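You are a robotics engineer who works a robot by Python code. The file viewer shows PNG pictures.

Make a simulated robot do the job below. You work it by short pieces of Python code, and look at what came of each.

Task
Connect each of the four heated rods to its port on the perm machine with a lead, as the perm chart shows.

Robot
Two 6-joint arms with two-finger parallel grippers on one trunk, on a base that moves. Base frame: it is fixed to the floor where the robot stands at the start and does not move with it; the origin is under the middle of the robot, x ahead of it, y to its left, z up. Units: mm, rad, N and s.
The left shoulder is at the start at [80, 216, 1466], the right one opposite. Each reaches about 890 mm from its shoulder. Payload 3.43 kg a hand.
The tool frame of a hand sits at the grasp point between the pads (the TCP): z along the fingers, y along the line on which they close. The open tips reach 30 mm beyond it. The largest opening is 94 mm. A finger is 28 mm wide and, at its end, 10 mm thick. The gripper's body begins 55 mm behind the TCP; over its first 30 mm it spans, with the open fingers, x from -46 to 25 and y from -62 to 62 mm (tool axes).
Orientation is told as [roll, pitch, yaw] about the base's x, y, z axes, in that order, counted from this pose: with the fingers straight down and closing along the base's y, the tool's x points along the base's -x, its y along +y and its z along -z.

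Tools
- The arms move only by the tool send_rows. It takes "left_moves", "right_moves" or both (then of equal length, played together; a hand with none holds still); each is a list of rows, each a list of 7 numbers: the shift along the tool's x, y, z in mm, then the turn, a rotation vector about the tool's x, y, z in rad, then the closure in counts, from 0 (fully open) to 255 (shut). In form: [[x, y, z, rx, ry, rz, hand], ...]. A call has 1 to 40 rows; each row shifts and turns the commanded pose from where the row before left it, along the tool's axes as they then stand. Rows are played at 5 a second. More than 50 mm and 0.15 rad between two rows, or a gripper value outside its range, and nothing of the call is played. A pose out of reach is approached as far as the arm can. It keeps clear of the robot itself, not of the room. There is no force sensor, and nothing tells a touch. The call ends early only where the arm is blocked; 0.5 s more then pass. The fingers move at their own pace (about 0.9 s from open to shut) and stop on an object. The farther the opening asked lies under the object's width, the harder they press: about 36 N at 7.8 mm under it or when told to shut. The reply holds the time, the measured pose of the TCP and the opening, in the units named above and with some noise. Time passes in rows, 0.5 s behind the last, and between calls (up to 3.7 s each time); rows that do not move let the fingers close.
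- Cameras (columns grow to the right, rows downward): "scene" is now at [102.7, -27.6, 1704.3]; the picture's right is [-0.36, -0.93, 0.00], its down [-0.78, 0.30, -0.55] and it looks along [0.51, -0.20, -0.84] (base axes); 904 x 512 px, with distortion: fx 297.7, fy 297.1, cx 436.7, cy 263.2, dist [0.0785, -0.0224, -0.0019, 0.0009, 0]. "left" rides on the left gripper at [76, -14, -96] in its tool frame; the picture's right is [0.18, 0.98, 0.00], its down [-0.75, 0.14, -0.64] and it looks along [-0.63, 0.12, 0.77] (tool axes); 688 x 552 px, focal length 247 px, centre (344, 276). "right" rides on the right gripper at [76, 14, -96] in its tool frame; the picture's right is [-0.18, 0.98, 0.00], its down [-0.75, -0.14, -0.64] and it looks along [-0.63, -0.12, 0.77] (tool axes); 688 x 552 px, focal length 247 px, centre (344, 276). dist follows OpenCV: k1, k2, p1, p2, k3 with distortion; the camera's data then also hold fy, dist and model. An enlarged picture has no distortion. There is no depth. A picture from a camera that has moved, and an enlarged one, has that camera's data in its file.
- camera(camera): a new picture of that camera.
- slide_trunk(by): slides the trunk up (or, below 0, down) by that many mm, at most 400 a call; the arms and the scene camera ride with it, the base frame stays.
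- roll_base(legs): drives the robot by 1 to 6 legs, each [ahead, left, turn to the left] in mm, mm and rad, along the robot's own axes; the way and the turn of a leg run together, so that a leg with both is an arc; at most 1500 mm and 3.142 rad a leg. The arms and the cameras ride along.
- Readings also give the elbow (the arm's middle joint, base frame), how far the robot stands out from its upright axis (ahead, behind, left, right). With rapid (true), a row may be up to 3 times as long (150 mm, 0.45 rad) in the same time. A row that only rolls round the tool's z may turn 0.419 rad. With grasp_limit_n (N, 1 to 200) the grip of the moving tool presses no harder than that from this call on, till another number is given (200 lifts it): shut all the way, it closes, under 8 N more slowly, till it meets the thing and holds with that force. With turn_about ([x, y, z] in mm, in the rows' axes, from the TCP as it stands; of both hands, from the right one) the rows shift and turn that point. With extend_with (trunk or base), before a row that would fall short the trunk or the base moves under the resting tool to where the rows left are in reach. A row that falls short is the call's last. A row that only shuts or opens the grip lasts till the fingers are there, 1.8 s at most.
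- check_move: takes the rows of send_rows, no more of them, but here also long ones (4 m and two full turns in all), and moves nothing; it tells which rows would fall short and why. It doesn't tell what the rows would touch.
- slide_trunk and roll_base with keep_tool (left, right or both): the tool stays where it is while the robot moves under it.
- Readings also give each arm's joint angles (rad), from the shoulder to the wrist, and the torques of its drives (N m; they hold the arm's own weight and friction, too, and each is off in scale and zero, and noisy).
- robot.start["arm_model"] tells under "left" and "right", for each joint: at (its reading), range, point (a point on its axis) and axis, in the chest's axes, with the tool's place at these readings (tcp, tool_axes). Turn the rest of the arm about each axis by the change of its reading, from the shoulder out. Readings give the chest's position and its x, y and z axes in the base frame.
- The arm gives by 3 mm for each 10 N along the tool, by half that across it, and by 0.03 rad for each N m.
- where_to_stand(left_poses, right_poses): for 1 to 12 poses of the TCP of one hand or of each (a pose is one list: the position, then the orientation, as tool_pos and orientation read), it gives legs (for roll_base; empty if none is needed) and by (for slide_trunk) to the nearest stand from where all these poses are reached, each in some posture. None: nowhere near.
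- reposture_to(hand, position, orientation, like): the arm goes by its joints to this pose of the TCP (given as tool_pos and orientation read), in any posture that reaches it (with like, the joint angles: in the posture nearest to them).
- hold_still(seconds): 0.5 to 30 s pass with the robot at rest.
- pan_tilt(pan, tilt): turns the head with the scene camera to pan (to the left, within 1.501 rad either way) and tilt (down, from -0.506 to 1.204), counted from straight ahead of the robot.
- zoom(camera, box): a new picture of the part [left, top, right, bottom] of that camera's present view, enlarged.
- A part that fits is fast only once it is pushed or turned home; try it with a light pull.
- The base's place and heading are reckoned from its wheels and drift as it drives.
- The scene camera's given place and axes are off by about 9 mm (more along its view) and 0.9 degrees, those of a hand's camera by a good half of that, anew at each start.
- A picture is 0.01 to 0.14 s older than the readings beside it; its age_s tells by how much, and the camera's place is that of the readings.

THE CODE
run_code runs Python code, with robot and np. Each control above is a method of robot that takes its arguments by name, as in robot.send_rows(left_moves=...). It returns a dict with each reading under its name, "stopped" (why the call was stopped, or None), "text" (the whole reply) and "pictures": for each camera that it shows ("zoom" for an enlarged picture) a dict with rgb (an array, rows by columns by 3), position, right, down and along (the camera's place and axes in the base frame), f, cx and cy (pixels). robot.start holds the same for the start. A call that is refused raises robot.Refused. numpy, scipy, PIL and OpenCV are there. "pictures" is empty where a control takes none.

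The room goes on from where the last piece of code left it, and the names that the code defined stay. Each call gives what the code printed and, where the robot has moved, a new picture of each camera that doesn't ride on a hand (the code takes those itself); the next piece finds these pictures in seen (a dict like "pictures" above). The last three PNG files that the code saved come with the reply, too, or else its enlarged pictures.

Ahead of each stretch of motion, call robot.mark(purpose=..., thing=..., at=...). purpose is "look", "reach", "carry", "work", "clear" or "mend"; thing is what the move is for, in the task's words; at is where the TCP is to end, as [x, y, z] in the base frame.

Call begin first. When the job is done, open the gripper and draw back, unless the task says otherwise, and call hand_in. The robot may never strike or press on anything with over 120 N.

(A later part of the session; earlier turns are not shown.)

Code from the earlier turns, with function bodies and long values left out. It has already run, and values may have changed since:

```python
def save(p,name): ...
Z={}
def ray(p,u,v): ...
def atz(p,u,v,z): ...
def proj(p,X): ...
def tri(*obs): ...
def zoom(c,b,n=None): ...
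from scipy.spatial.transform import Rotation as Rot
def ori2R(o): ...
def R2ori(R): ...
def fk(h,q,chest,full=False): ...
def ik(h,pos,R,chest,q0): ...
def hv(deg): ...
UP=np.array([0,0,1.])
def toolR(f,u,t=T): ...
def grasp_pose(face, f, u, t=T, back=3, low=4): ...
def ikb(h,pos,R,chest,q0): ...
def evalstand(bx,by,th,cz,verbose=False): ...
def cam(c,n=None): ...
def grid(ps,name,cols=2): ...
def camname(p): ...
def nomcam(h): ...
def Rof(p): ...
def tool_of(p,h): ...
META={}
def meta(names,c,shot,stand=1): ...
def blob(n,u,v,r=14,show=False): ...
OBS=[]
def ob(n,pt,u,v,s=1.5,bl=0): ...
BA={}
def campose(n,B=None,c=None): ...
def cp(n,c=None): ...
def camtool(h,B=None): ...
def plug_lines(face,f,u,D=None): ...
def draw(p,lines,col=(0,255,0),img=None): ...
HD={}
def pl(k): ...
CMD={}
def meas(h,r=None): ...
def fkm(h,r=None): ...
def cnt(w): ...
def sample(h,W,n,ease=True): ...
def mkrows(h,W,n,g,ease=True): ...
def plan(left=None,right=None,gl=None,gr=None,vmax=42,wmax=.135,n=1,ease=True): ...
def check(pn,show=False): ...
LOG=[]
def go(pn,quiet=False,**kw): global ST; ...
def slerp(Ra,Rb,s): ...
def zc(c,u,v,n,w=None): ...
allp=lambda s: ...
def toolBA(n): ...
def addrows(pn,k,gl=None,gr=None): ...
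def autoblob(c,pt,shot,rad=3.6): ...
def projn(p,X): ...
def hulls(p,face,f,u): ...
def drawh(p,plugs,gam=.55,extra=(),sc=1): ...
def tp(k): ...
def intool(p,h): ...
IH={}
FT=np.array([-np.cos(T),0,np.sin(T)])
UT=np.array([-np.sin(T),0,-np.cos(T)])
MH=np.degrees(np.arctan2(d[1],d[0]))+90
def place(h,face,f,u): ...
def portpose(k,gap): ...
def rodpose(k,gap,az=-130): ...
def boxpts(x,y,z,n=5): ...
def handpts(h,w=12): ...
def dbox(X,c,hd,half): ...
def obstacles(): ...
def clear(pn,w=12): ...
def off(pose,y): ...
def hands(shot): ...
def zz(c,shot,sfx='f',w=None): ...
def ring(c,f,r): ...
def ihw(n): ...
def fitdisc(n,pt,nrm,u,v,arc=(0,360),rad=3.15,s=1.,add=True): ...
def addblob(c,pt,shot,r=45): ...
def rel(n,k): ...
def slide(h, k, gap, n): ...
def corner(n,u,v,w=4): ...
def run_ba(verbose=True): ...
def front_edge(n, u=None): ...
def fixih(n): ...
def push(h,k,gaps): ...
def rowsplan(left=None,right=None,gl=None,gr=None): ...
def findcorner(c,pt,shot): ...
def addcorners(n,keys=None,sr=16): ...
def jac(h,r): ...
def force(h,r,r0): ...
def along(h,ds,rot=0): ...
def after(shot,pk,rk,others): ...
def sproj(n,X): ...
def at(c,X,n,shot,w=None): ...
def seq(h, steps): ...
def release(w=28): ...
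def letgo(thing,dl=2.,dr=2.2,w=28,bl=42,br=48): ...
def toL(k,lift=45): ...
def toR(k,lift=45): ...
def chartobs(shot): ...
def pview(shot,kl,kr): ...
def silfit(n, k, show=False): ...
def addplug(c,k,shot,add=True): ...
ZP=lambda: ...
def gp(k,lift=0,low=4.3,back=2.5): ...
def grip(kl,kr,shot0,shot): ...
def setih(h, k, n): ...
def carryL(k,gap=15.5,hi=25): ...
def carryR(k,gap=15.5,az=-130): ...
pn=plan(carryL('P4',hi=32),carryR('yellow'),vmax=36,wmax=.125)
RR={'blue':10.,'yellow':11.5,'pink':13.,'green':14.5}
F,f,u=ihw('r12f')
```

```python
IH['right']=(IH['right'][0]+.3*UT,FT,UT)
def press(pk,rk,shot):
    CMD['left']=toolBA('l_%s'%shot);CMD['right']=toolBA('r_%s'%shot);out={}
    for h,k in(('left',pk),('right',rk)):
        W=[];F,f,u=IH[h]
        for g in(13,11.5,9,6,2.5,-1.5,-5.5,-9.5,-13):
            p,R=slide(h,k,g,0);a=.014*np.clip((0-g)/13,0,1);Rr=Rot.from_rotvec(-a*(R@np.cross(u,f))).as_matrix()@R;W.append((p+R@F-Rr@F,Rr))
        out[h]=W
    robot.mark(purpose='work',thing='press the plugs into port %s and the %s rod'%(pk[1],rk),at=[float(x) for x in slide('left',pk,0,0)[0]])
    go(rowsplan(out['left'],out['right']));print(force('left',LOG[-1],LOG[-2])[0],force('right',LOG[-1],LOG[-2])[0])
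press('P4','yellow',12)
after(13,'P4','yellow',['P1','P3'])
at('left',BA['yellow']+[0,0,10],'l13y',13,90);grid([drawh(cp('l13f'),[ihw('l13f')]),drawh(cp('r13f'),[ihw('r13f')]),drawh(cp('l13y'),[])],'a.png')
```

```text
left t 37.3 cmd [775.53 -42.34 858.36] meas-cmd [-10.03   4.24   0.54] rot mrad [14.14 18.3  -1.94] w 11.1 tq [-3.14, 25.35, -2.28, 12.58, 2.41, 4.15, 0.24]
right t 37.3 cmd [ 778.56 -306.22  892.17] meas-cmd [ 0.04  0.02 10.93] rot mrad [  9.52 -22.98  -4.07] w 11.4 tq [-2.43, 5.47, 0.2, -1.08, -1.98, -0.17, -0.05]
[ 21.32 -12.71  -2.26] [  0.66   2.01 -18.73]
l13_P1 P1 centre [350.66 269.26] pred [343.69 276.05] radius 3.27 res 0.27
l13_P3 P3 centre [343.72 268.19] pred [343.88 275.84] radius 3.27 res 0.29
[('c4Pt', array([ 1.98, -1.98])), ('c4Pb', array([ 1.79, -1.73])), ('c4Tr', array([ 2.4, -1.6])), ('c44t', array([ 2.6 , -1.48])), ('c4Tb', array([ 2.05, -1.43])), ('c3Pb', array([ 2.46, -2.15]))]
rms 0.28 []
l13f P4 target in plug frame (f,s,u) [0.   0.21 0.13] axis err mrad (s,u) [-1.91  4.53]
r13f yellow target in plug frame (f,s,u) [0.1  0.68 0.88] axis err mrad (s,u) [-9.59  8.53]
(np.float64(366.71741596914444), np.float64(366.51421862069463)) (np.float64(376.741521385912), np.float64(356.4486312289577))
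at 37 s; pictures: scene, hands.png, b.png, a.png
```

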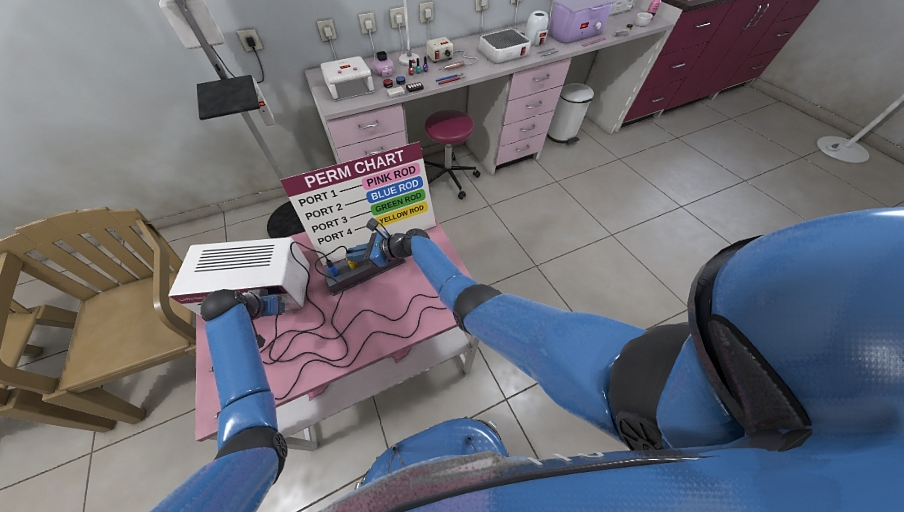

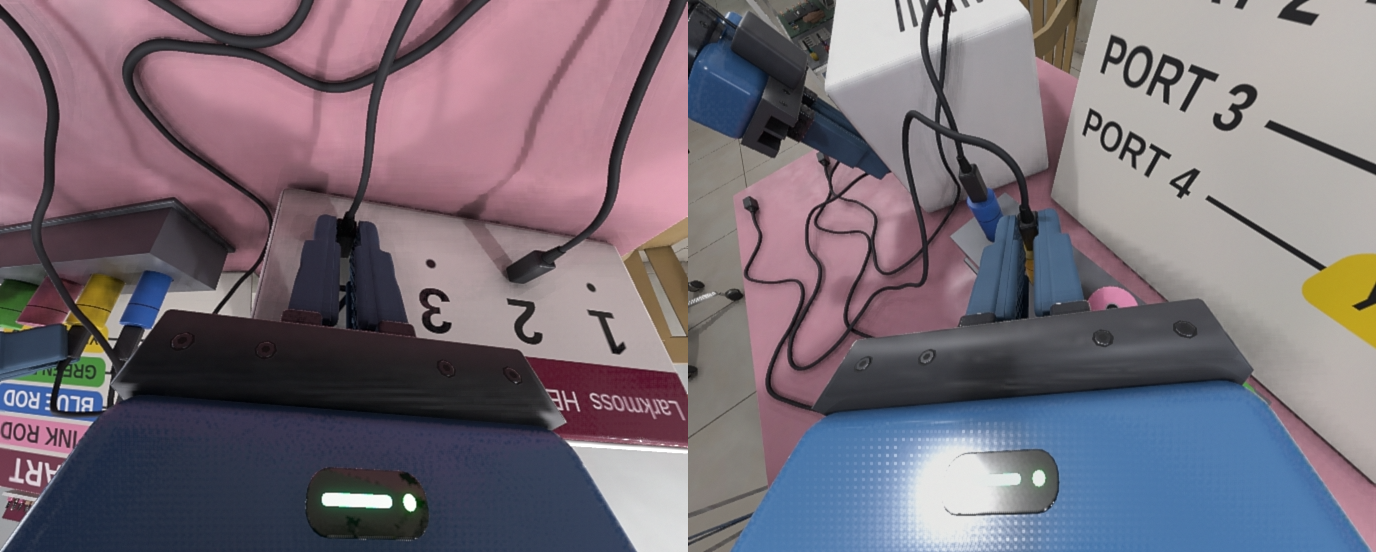

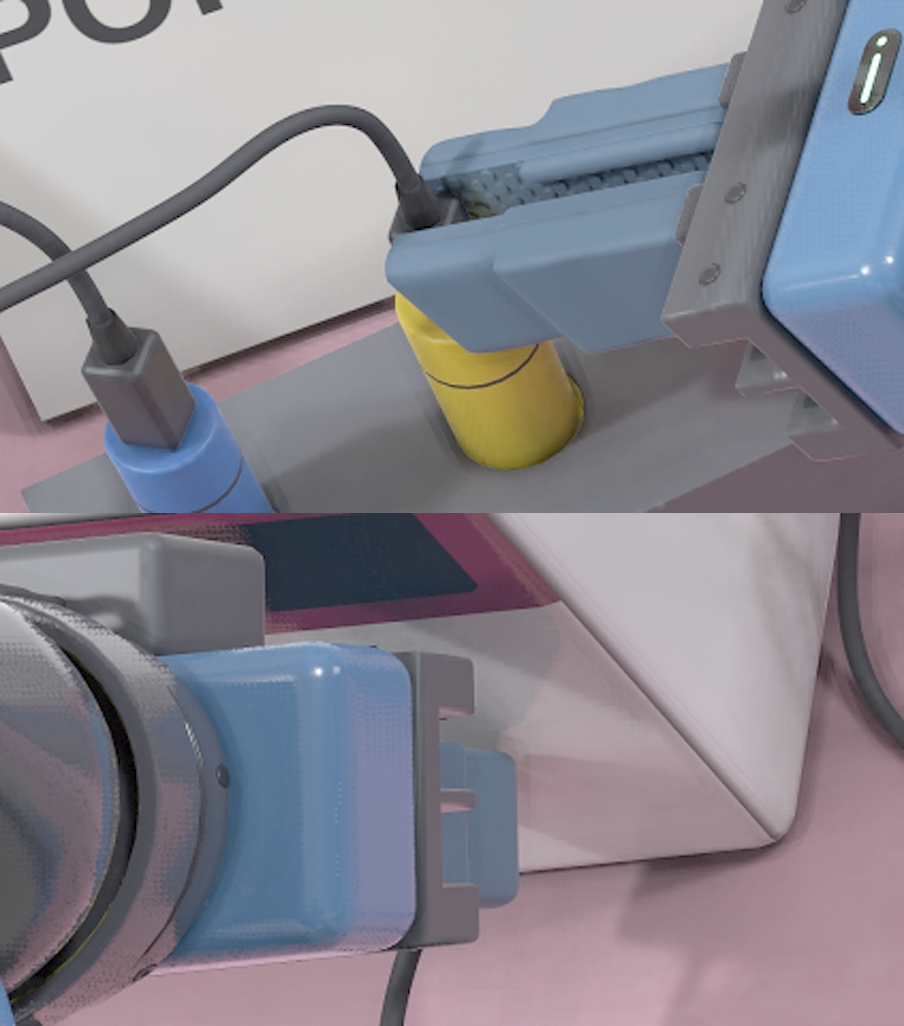

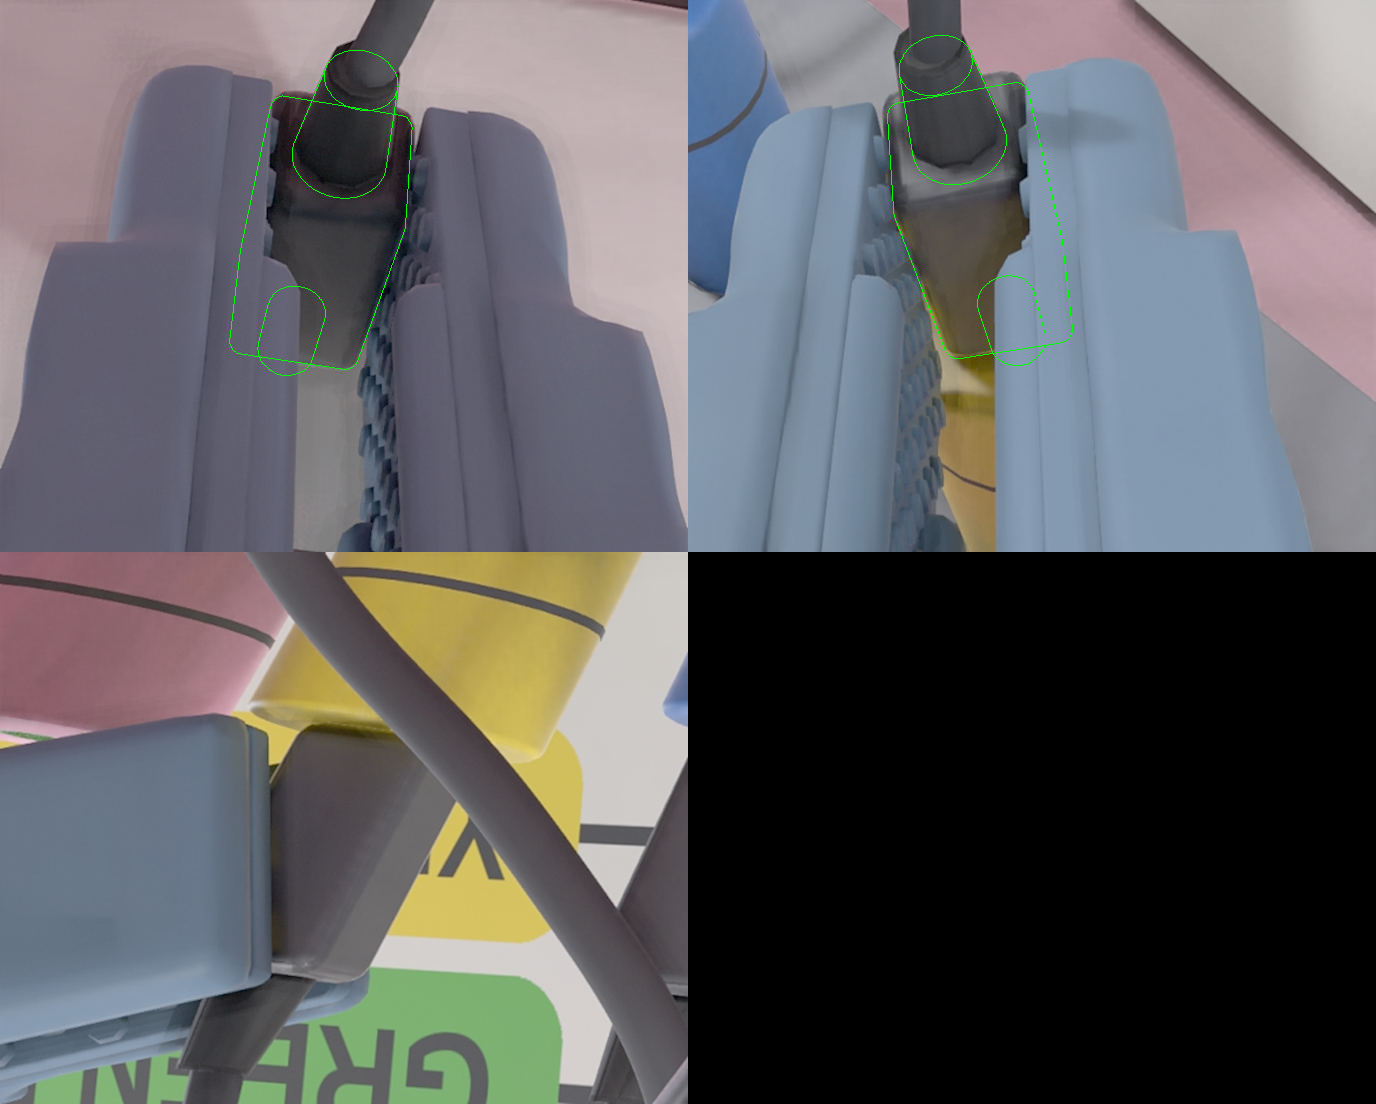

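```python
def pull(thing,dl=16,dr=15):
    SL=[(-dl*s,-.014*min(1,s*1.2)) for s in(.3,.7,1)];SR=[(-dr*s,-.014*min(1,s*1.2)) for s in(.3,.7,1)]
    robot.mark(purpose='work',thing='light pull on '+thing,at=[float(x) for x in seq('left',SL)[-1][0]])
    go(rowsplan(seq('left',SL),seq('right',SR)))
pull('the second lead')
after(14,'P4','yellow',['P1','P3'])
at('left',BA['yellow']+[0,0,10],'l14y',14,90);grid([drawh(cp('l14f'),[ihw('l14f')]),drawh(cp('r14f'),[ihw('r14f')]),drawh(cp('l14y'),[])],'a.png')
```

```text
left t 38.8 cmd [761.56 -35.39 858.75] meas-cmd [ 3.54 -2.51 -0.35] rot mrad [-0.33 -6.9  -3.81] w 11.1 tq [3.52, 11.94, -2.04, 6.89, -0.15, -0.68, 0.1]
right t 38.8 cmd [ 778.31 -306.52  906.76] meas-cmd [ 0.49  0.12 -1.76] rot mrad [ 0.29  5.04 -2.57] w 11.4 tq [-1.97, 16.91, -0.06, 6.69, 0.85, -0.16, 0.13]
l14_P1 P1 centre [346.96 282.39] pred [343.63 276.27] radius 3.25 res 0.26
l14_P3 P3 centre [346.6  282.99] pred [343.84 276.07] radius 3.26 res 0.26
[('c4Pt', array([ 3.45, -4.87])), ('c4Pb', array([ 3.22, -4.12])), ('c4Tr', array([ 5.26, -4.75])), ('c44t', array([ 5.88, -4.73])), ('c4Tb', array([ 4.41, -4.1 ])), ('c3Pb', array([ 4.1, -5.7]))]
rms 0.27 []
l14f P4 target in plug frame (f,s,u) [-0.07  0.07  0.3 ] axis err mrad (s,u) [ -1.92 -12.2 ]
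r14f yellow target in plug frame (f,s,u) [1.8  0.5  0.83] axis err mrad (s,u) [ 6.22 -2.75]
(np.float64(366.63104899241944), np.float64(366.53951157602717)) (np.float64(377.4626682254367), np.float64(356.43823006764006))
at 39 s; pictures: scene, hands.png, b.png, a.png
```

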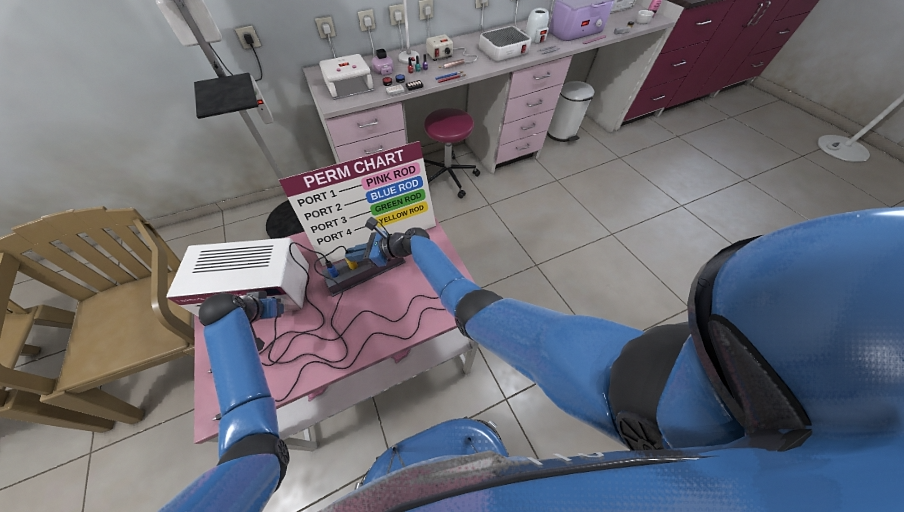

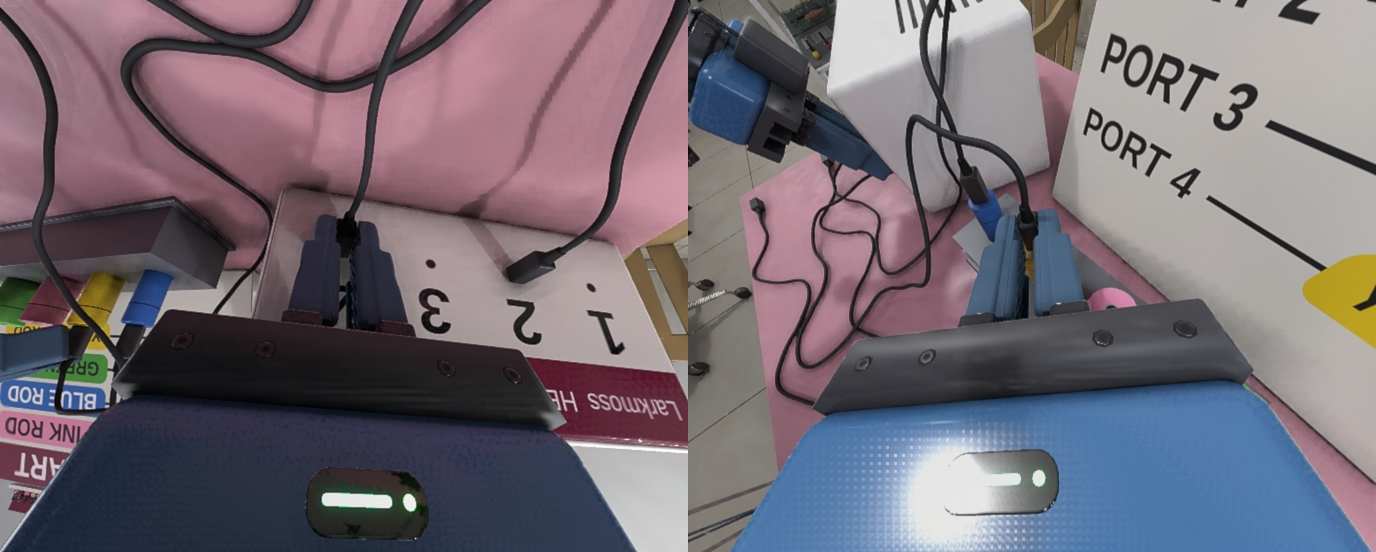

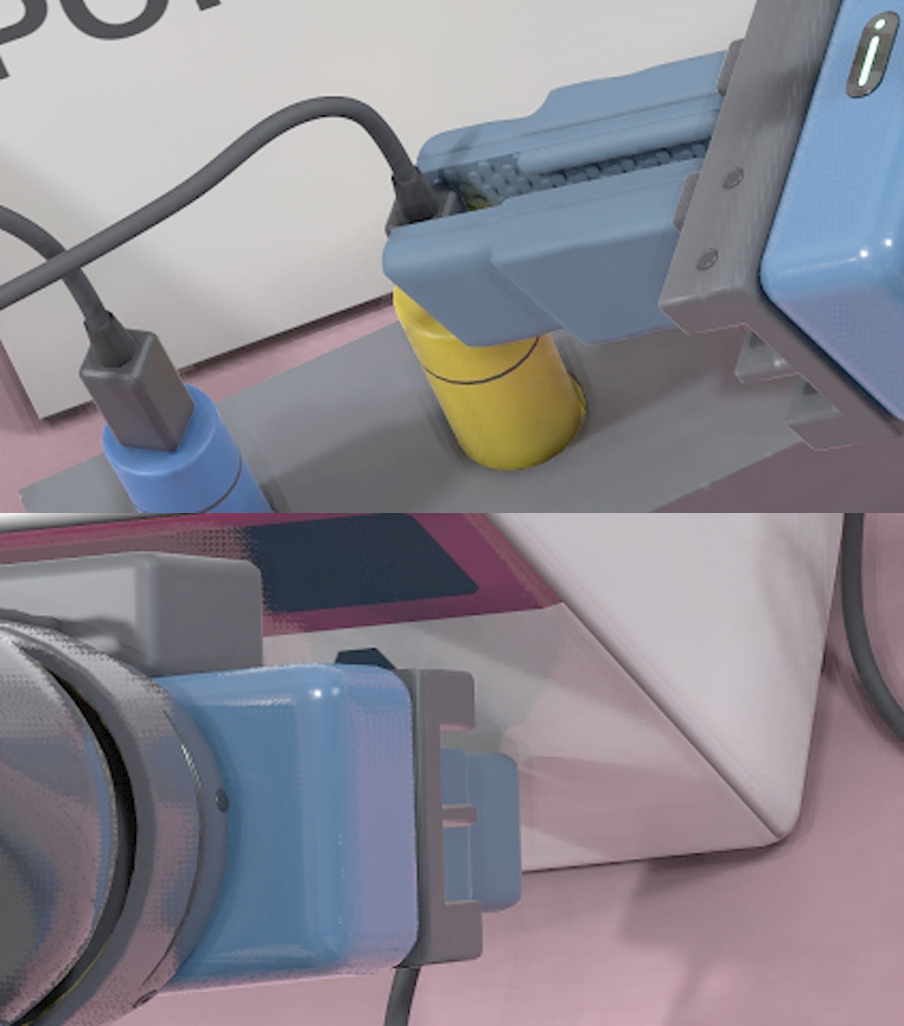

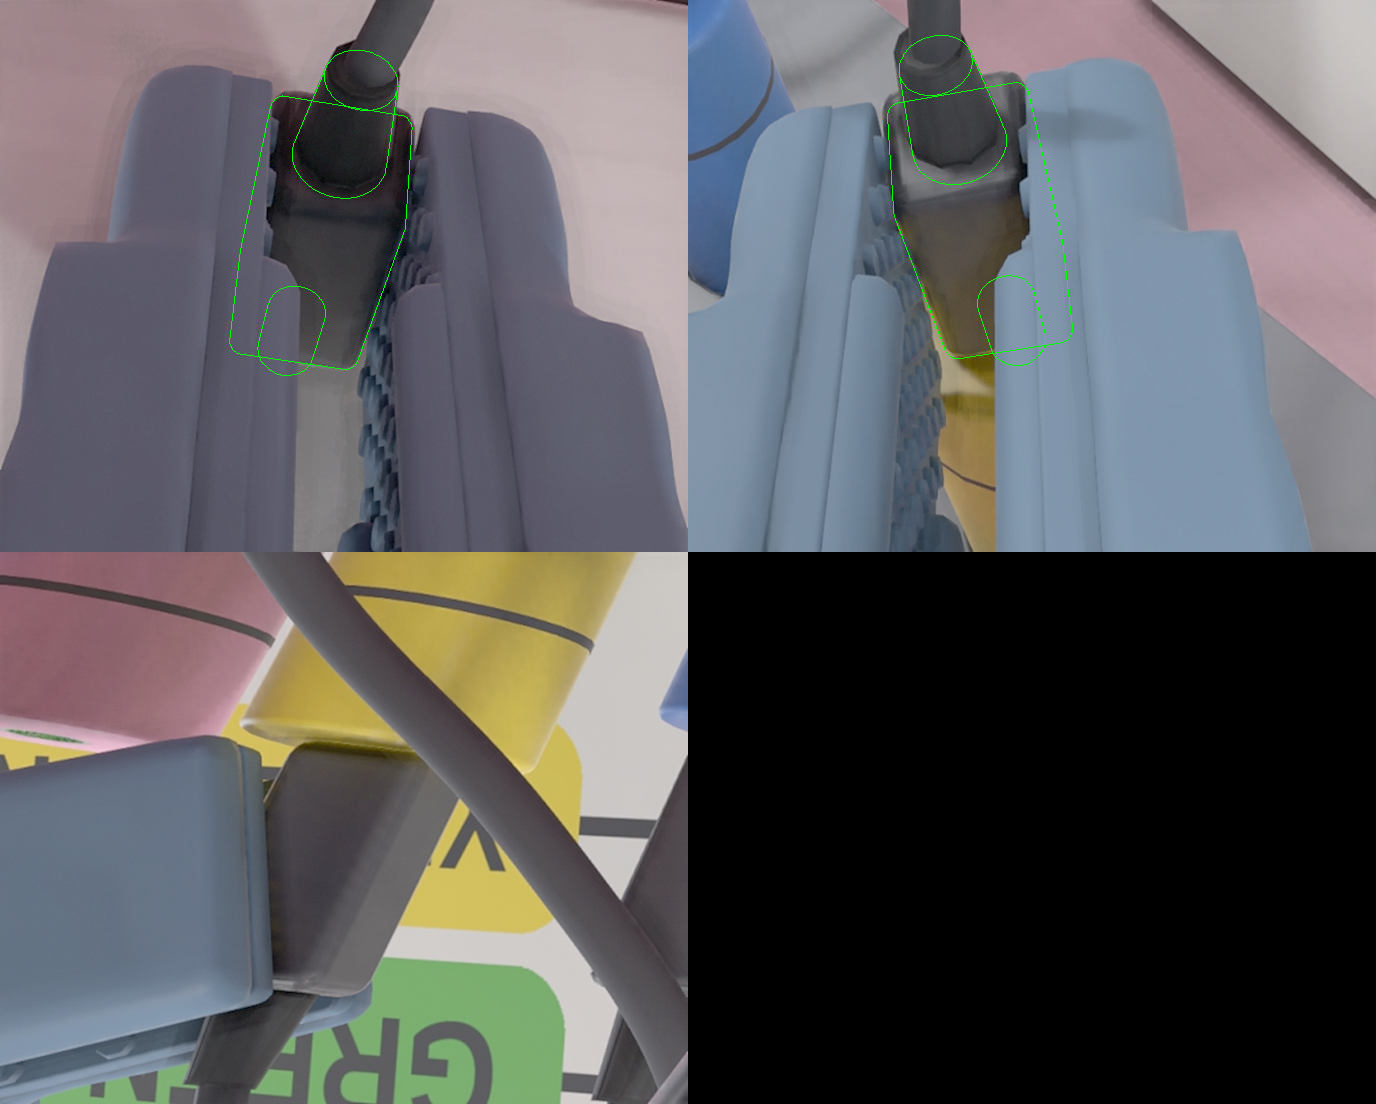

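```python
letgo('plugs in port 4 and the yellow rod',dl=3,dr=1.8)
hands(15);chartobs(15)
for k in('P1','P3'):addblob('left',k,15)
print(proj(cp('r_15'),BA['pink']),proj(cp('r_15'),BA['green']))
a=zc('left',345,200,'l15a',160);b=zc('right',365,220,'r15a',160);grid([a,b],'a.png')
pn=plan(toL('L2',50),toR('R3'),vmax=40,wmax=.135);check(pn);clear(pn,28)
save(zoom('scene',[160,210,500,450]),'all.png')
```

```text
left t 41.5 cmd [748.12 -28.84 896.72] meas-cmd [-0.22 -0.76 -2.02] rot mrad [ 4.84 -0.53 -1.97] w 28.0 tq [2.47, 14.43, -1.96, 8.15, 0.15, 0.28, 0.08]
right t 41.5 cmd [ 750.5  -339.94  925.31] meas-cmd [ 0.5   1.14 -1.41] rot mrad [ 0.77  4.06 -0.47] w 28.2 tq [-0.97, 16.4, 0.39, 6.68, 0.83, 0.05, 0.0]
[('c4Pt', array([ 5.66, -3.22])), ('c4Pb', array([ 5.4, -2.5])), ('c4Tr', array([ 7.79, -2.76])), ('c44t', array([ 8.66, -2.59])), ('c4Tb', array([ 6.85, -2.13])), ('c3Pb', array([ 6.41, -4.08]))]
l15_P1 P1 centre [340.84 275.23] pred [343.98 275.9 ] radius 3.24 res 0.26
l15_P3 P3 centre [339.92 275.02] pred [344.08 276.23] radius 3.25 res 0.17
[404.87 259.46] [484.51 322.16]
left 17 rows, margin 0.49 max dq 0.13 min z 865.6
right 17 rows, margin 0.22 max dq 0.12 min z 860.6
every row is in reach
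left {('fing', 'mach'): (20, 0)}
right {('fing', 'rods'): (24, 1)}
at 42 s; pictures: scene, hands.png, a.png, all.png
```

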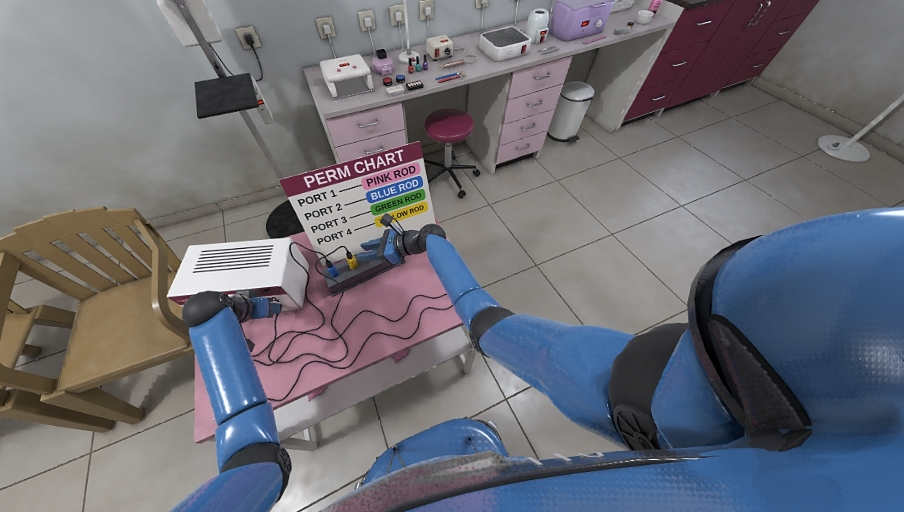

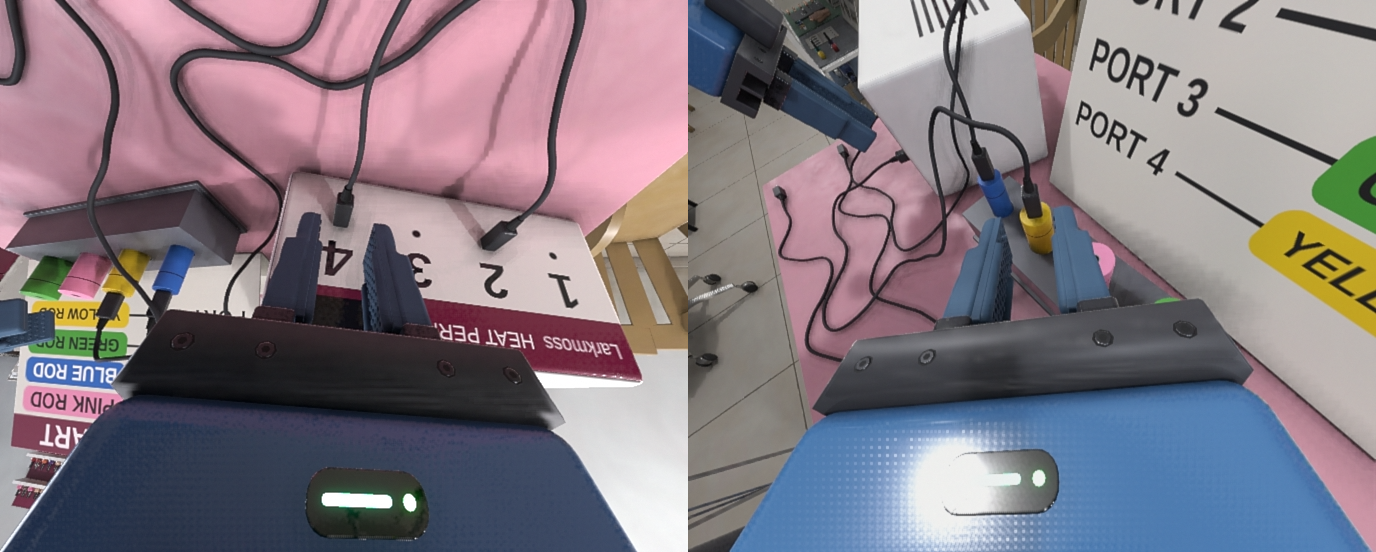

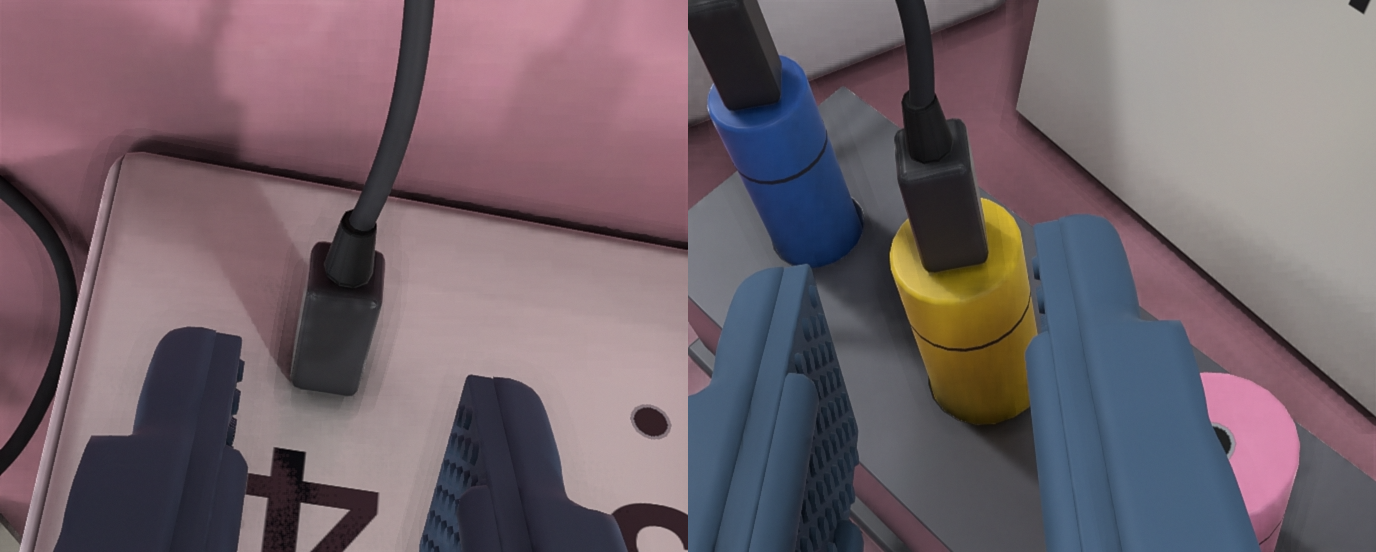

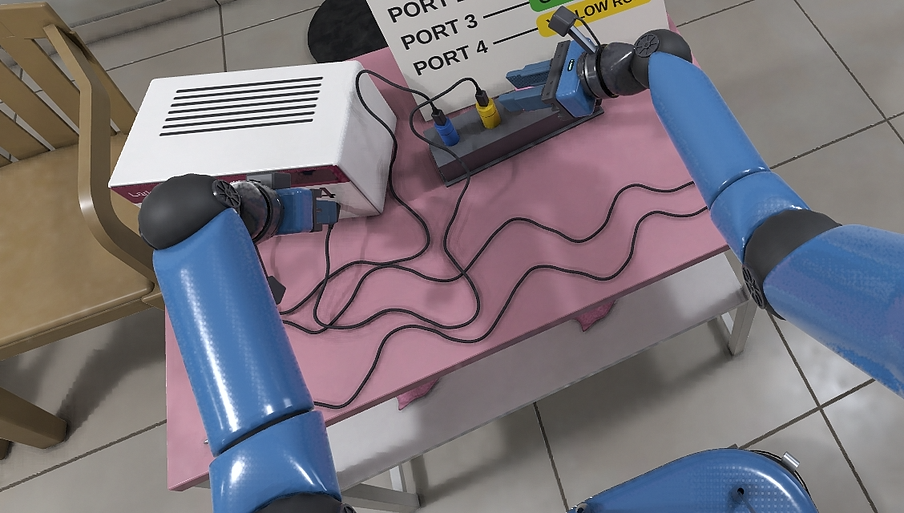

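```python
run_ba(0)
at('right',BA['L2']-20*hv(HD['L2']),'r15L',15,60);grid([drawh(cp('r15L'),[tp('L2')])],'b.png',1)
robot.mark(purpose='reach',thing='both plugs of the third lead',at=[float(x) for x in gp('L2')[0]])
go(pn);hands(16);pview(16,'L2','R3')
```

```text
rms 0.27 []
left t 45.4 cmd [715.73 135.92 865.62] meas-cmd [ 1.07 -0.02 -1.02] rot mrad [ 3.06  5.8  -8.35] w 28.0 tq [2.54, 15.63, -1.77, 8.23, -0.55, 0.04, 0.09]
right t 45.4 cmd [ 563.68 -518.26  860.62] meas-cmd [-0.58  0.86 -1.82] rot mrad [ 4.32  3.6  -5.92] w 28.2 tq [-0.13, 13.07, 0.16, 6.31, -0.42, -0.08, 0.03]
at 45 s; pictures: scene, b.png, hands.png, a.png
```

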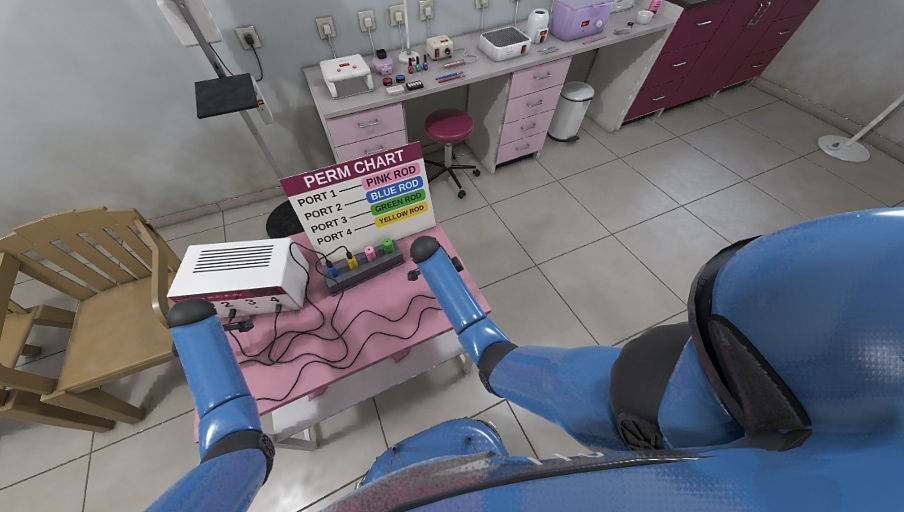

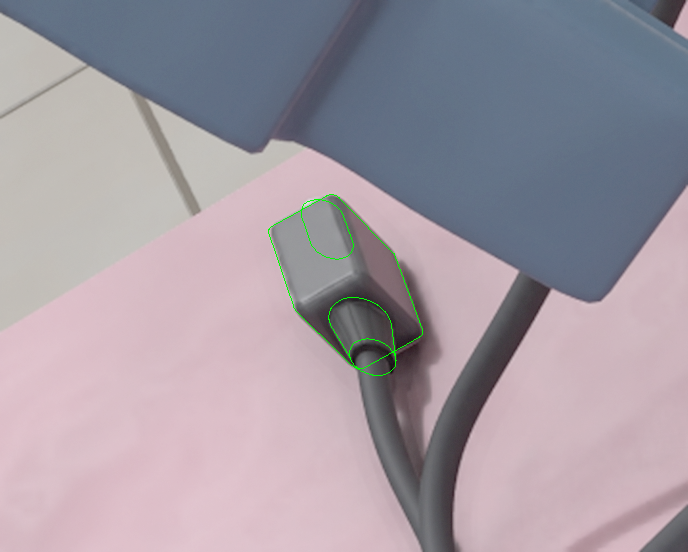

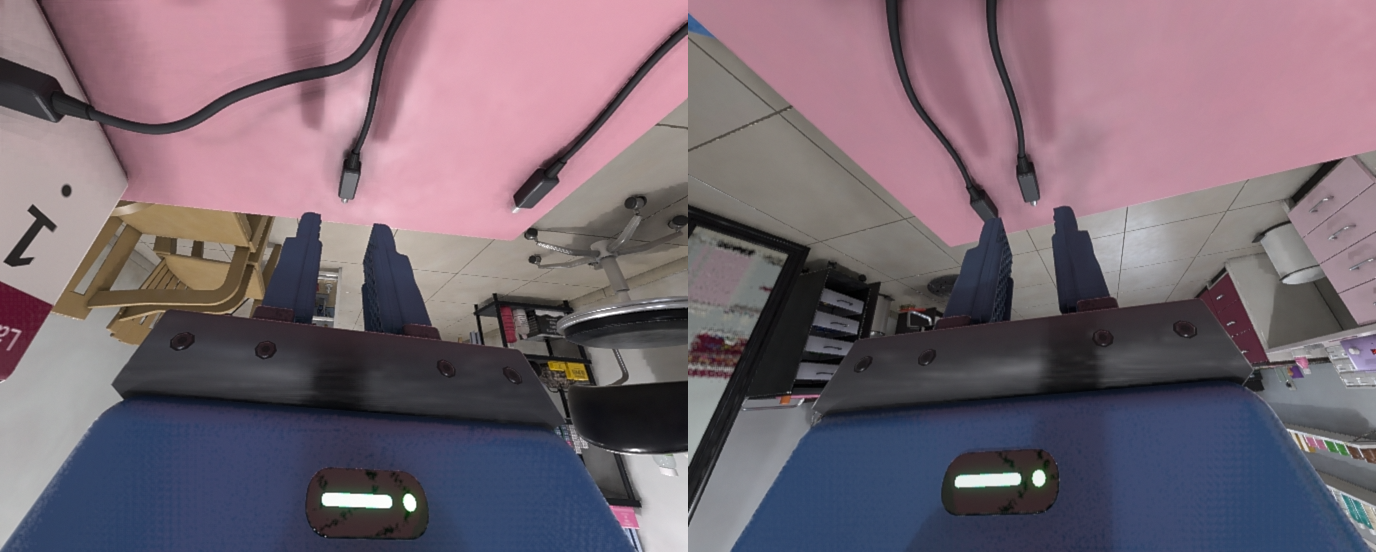

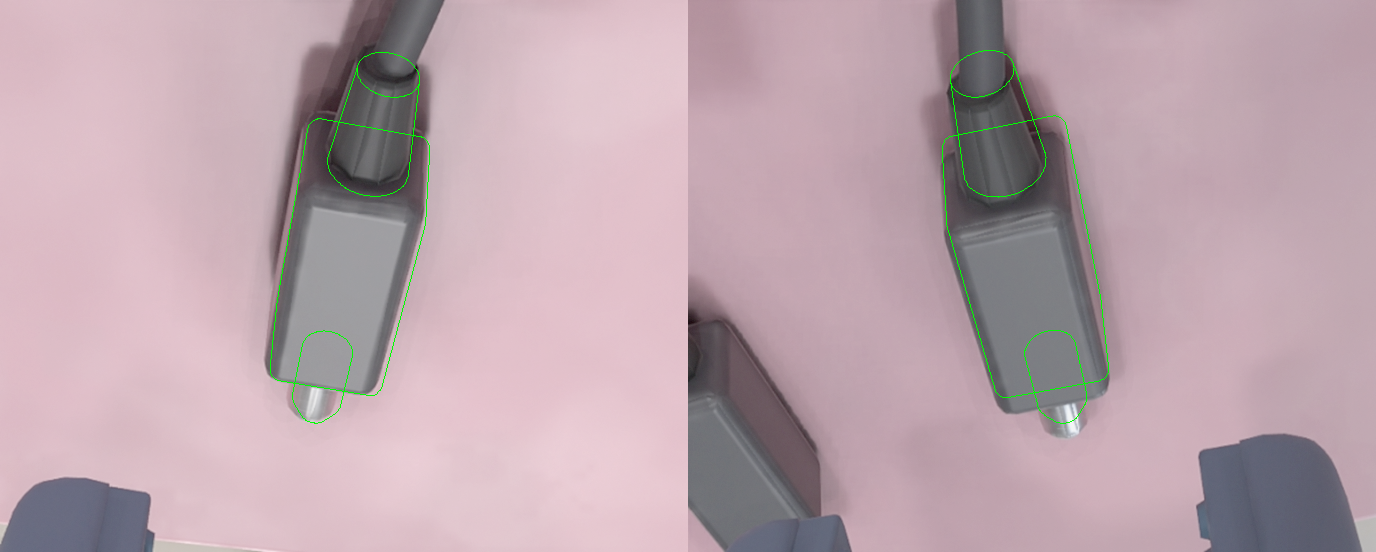

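```python
ns=[(addplug(c,k,16),k) for c,k in(('left','L2'),('left','L4'),('right','R3'))];addblob('left','P1',16,70)
run_ba(0);print(BA['shot_l16'],BA['shot_r16'])
for h,n in(('left','l_16'),('right','r_16')):print(toolBA(n)[0],meas(h)[0],fkm(h)[0],CMD[h][0])
HD['L2']-=.5;HD['R3']+=.3
grip('L2','R3',16,17)
ns=[(addplug(c,k,17),k) for c,k in(('left','L4'),)];addblob('left','P1',17,80)
run_ba(0);print(BA['shot_l17'])
for h,n in(('left','l_17'),('right','r_17')):print(toolBA(n)[0],meas(h)[0],fkm(h)[0],CMD[h][0])
setih('left','L2','l17f');setih('right','R3','r17f')
grid([drawh(cp('l17f'),[ihw('l17f')]),drawh(cp('r17f'),[ihw('r17f')])],'a.png')
```

```text
l16_L2 L2 shift [-3.74 -0.78] turn 1.7 score 4.12
l16_L4 L4 shift [-5.61  0.24] turn 0.1 score 3.67
r16_R3 R3 shift [ 1.27 12.87] turn -0.4 score 3.58
l16_P1 P1 centre [337.14 269.97] pred [344.25 276.38] radius 3.28 res 0.34
rms 0.27 []
[-0.51  0.2   0.33 -0.16 -0.43  0.8 ] [ 0.19  0.74 -0.9   0.35 -0.11 -0.01]
[716.12 135.27 865.34] [716.8 135.9 864.6] [716.94 136.62 866.79] [715.73 135.92 865.62]
[ 563.57 -516.84  859.  ] [ 563.1 -517.4  858.8] [ 563.5  -516.13  860.18] [ 563.68 -518.26  860.62]
left t 47.6 cmd [715.39 136.   815.78] meas-cmd [1.11 1.2  0.12] rot mrad [-1.5  -0.58  0.99] w 11.3 tq [2.58, 15.37, -2.2, 7.77, -0.51, -0.04, 0.09]
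right t 47.6 cmd [ 563.33 -518.5   815.78] meas-cmd [ 0.67 -0.3   0.22] rot mrad [-3.43 -2.91  5.65] w 11.0 tq [-1.11, 12.74, 0.49, 5.81, -0.48, -0.24, 0.1]
l17_L4 L4 shift [ 9.66 -3.29] turn -0.5 score 3.48
l17_P1 P1 centre [ 29.45 274.27] pred [ 54.68 276.33] radius 3.29 res 0.52
rms 0.27 []
[ 0.15  1.22 -0.44  0.11  0.31 -0.11]
[716.02 136.05 816.47] [716.5 137.2 815.9] [715.5  137.51 817.25] [715.39 136.   815.78]
[ 564.32 -517.94  817.1 ] [ 564.  -518.8  816. ] [ 564.41 -517.19  817.46] [ 563.33 -518.5   815.78]
prior [-12.53   0.52  38.51]
left [-12.76   0.    38.53] (np.float64(357.0997910760258), np.float64(357.09982179484246)) height 786.925189083162
prior [-13.44  -1.08  38.99]
right [-13.68   0.    39.02] (np.float64(359.59676870469804), np.float64(359.5968035870138)) height 787.4804261650979
at 48 s; pictures: scene, hands.png, a.png
```

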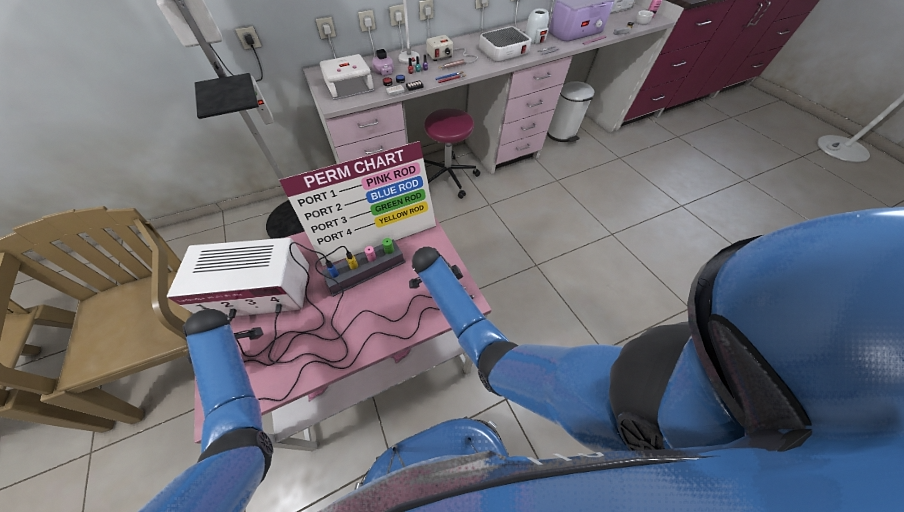

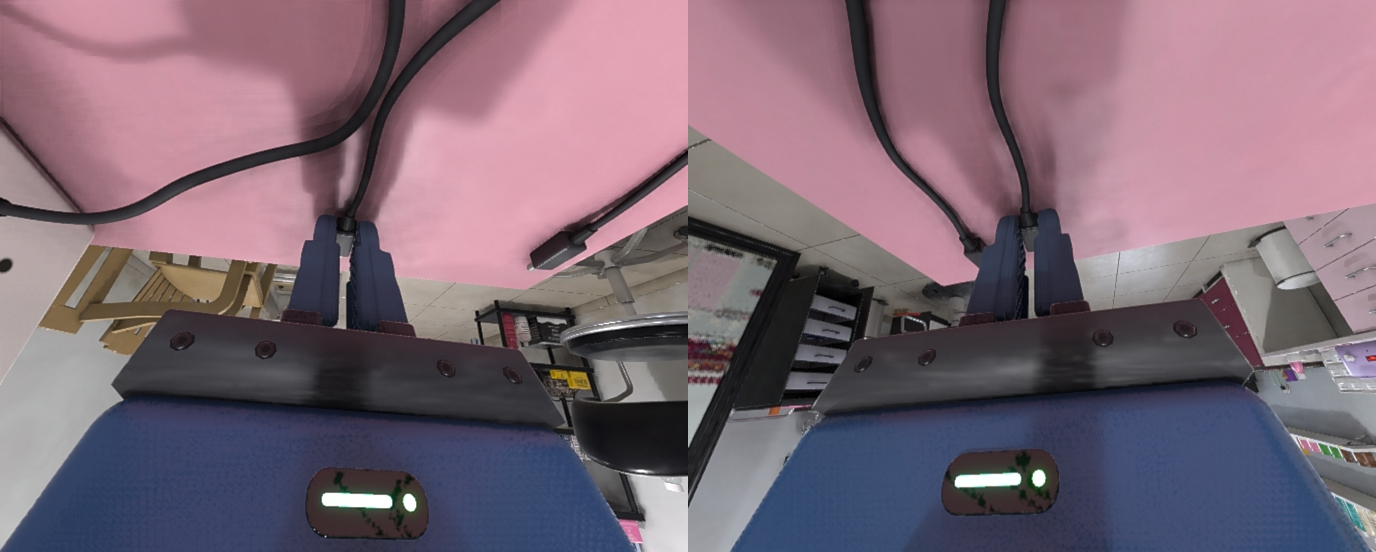

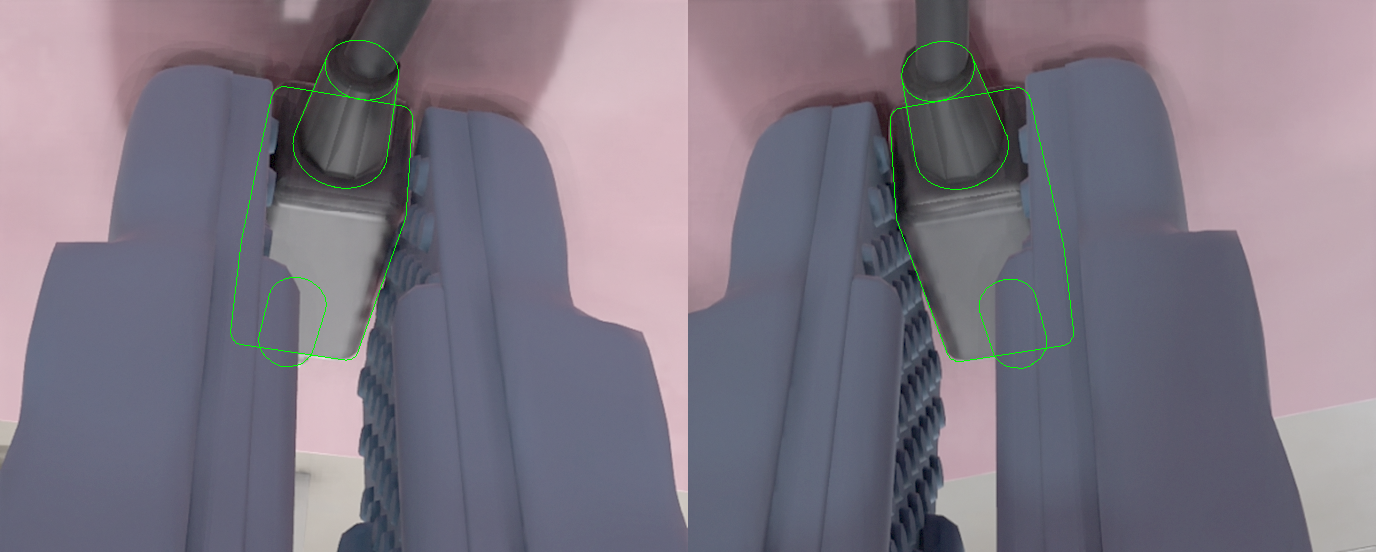

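```python
uvs=[(141,209),(175,201),(200,201),(230,208),(255,212),(275,198),(295,170),(308,146),(330,136),(355,140),(385,156),(410,166),(430,165),(455,145),(480,115),(500,97),(520,96),(550,108),(580,121),(600,125),(625,114),(638,85),(650,62),(670,55),(700,61),(730,65),(760,58),(772,55)]
X=np.array([atz(cp('legs'),*uv,783) for uv in uvs]);print('cable length',np.linalg.norm(np.diff(X,axis=0),axis=1).sum())
Z['s_17']=cam('scene');META['s_17']=('scene','s17',1)
for k in('pink','green'):
    n='s17_'+k;at('scene',BA[k],n,17);u,v=proj(cp(n),BA[k]);u,v=blob(n,u,v,13);print(k,np.array([u,v])-proj(cp(n),BA[k]));OBS.append((n,k,u,v,.5))
at('scene',np.array([905,-300,890]),'s17c',17,110);addcorners('s17c',sr=6);run_ba(0)
CMD['left']=toolBA('l17f');CMD['right']=toolBA('r17f')
pn=plan(carryL('P1',hi=15),carryR('pink'),vmax=36,wmax=.125);check(pn);clear(pn)
print(pn['left'][1][::2],pn['right'][1][::2])
```

```text
cable length 775.8350571808435
pink [-0.25  0.54]
green [-0.15  0.77]
[('c4Pt', array([-0.07,  0.72])), ('c4Pb', array([0.23, 0.81])), ('c4Tr', array([0.11, 0.5 ])), ('c44t', array([0.06, 0.49])), ('c4Tb', array([0.31, 0.58])), ('c3Pb', array([0.23, 0.73]))]
rms 0.27 []
left 21 rows, margin 0.59 max dq 0.15 min z 816.5
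right 21 rows, margin 0.22 max dq 0.11 min z 817.1
every row is in reach
left {('fing', 'table'): (3, 0), ('fing', 'mach'): (18, 21), ('body', 'mach'): (25, 21)}
right {('fing', 'table'): (4, 0), ('fing', 'rods'): (20, 21)}
[[716.02 136.06 816.48]
 [719.1  136.39 833.45]
 [727.19 137.26 854.82]
 [736.6  138.26 864.44]
 [746.73 139.35 871.01]
 [757.59 140.52 874.49]
 [768.97 141.82 874.94]
 [779.68 143.66 873.36]
 [792.03 145.46 870.27]
 [809.1  146.45 866.02]
 [829.64 138.5  860.93]] [[ 564.32 -517.94  817.1 ]
 [ 568.64 -514.98  836.13]
 [ 581.86 -505.44  869.87]
 [ 600.42 -490.89  897.53]
 [ 622.48 -473.17  921.27]
 [ 646.9  -453.98  938.17]
 [ 672.56 -435.05  945.29]
 [ 702.7  -415.67  945.36]
 [ 736.76 -395.37  945.36]
 [ 764.02 -378.    945.36]
 [ 774.61 -369.7   925.11]]
at 48 s; pictures: scene, 252_zoom.png, 253_zoom.png, 254_zoom.png
```

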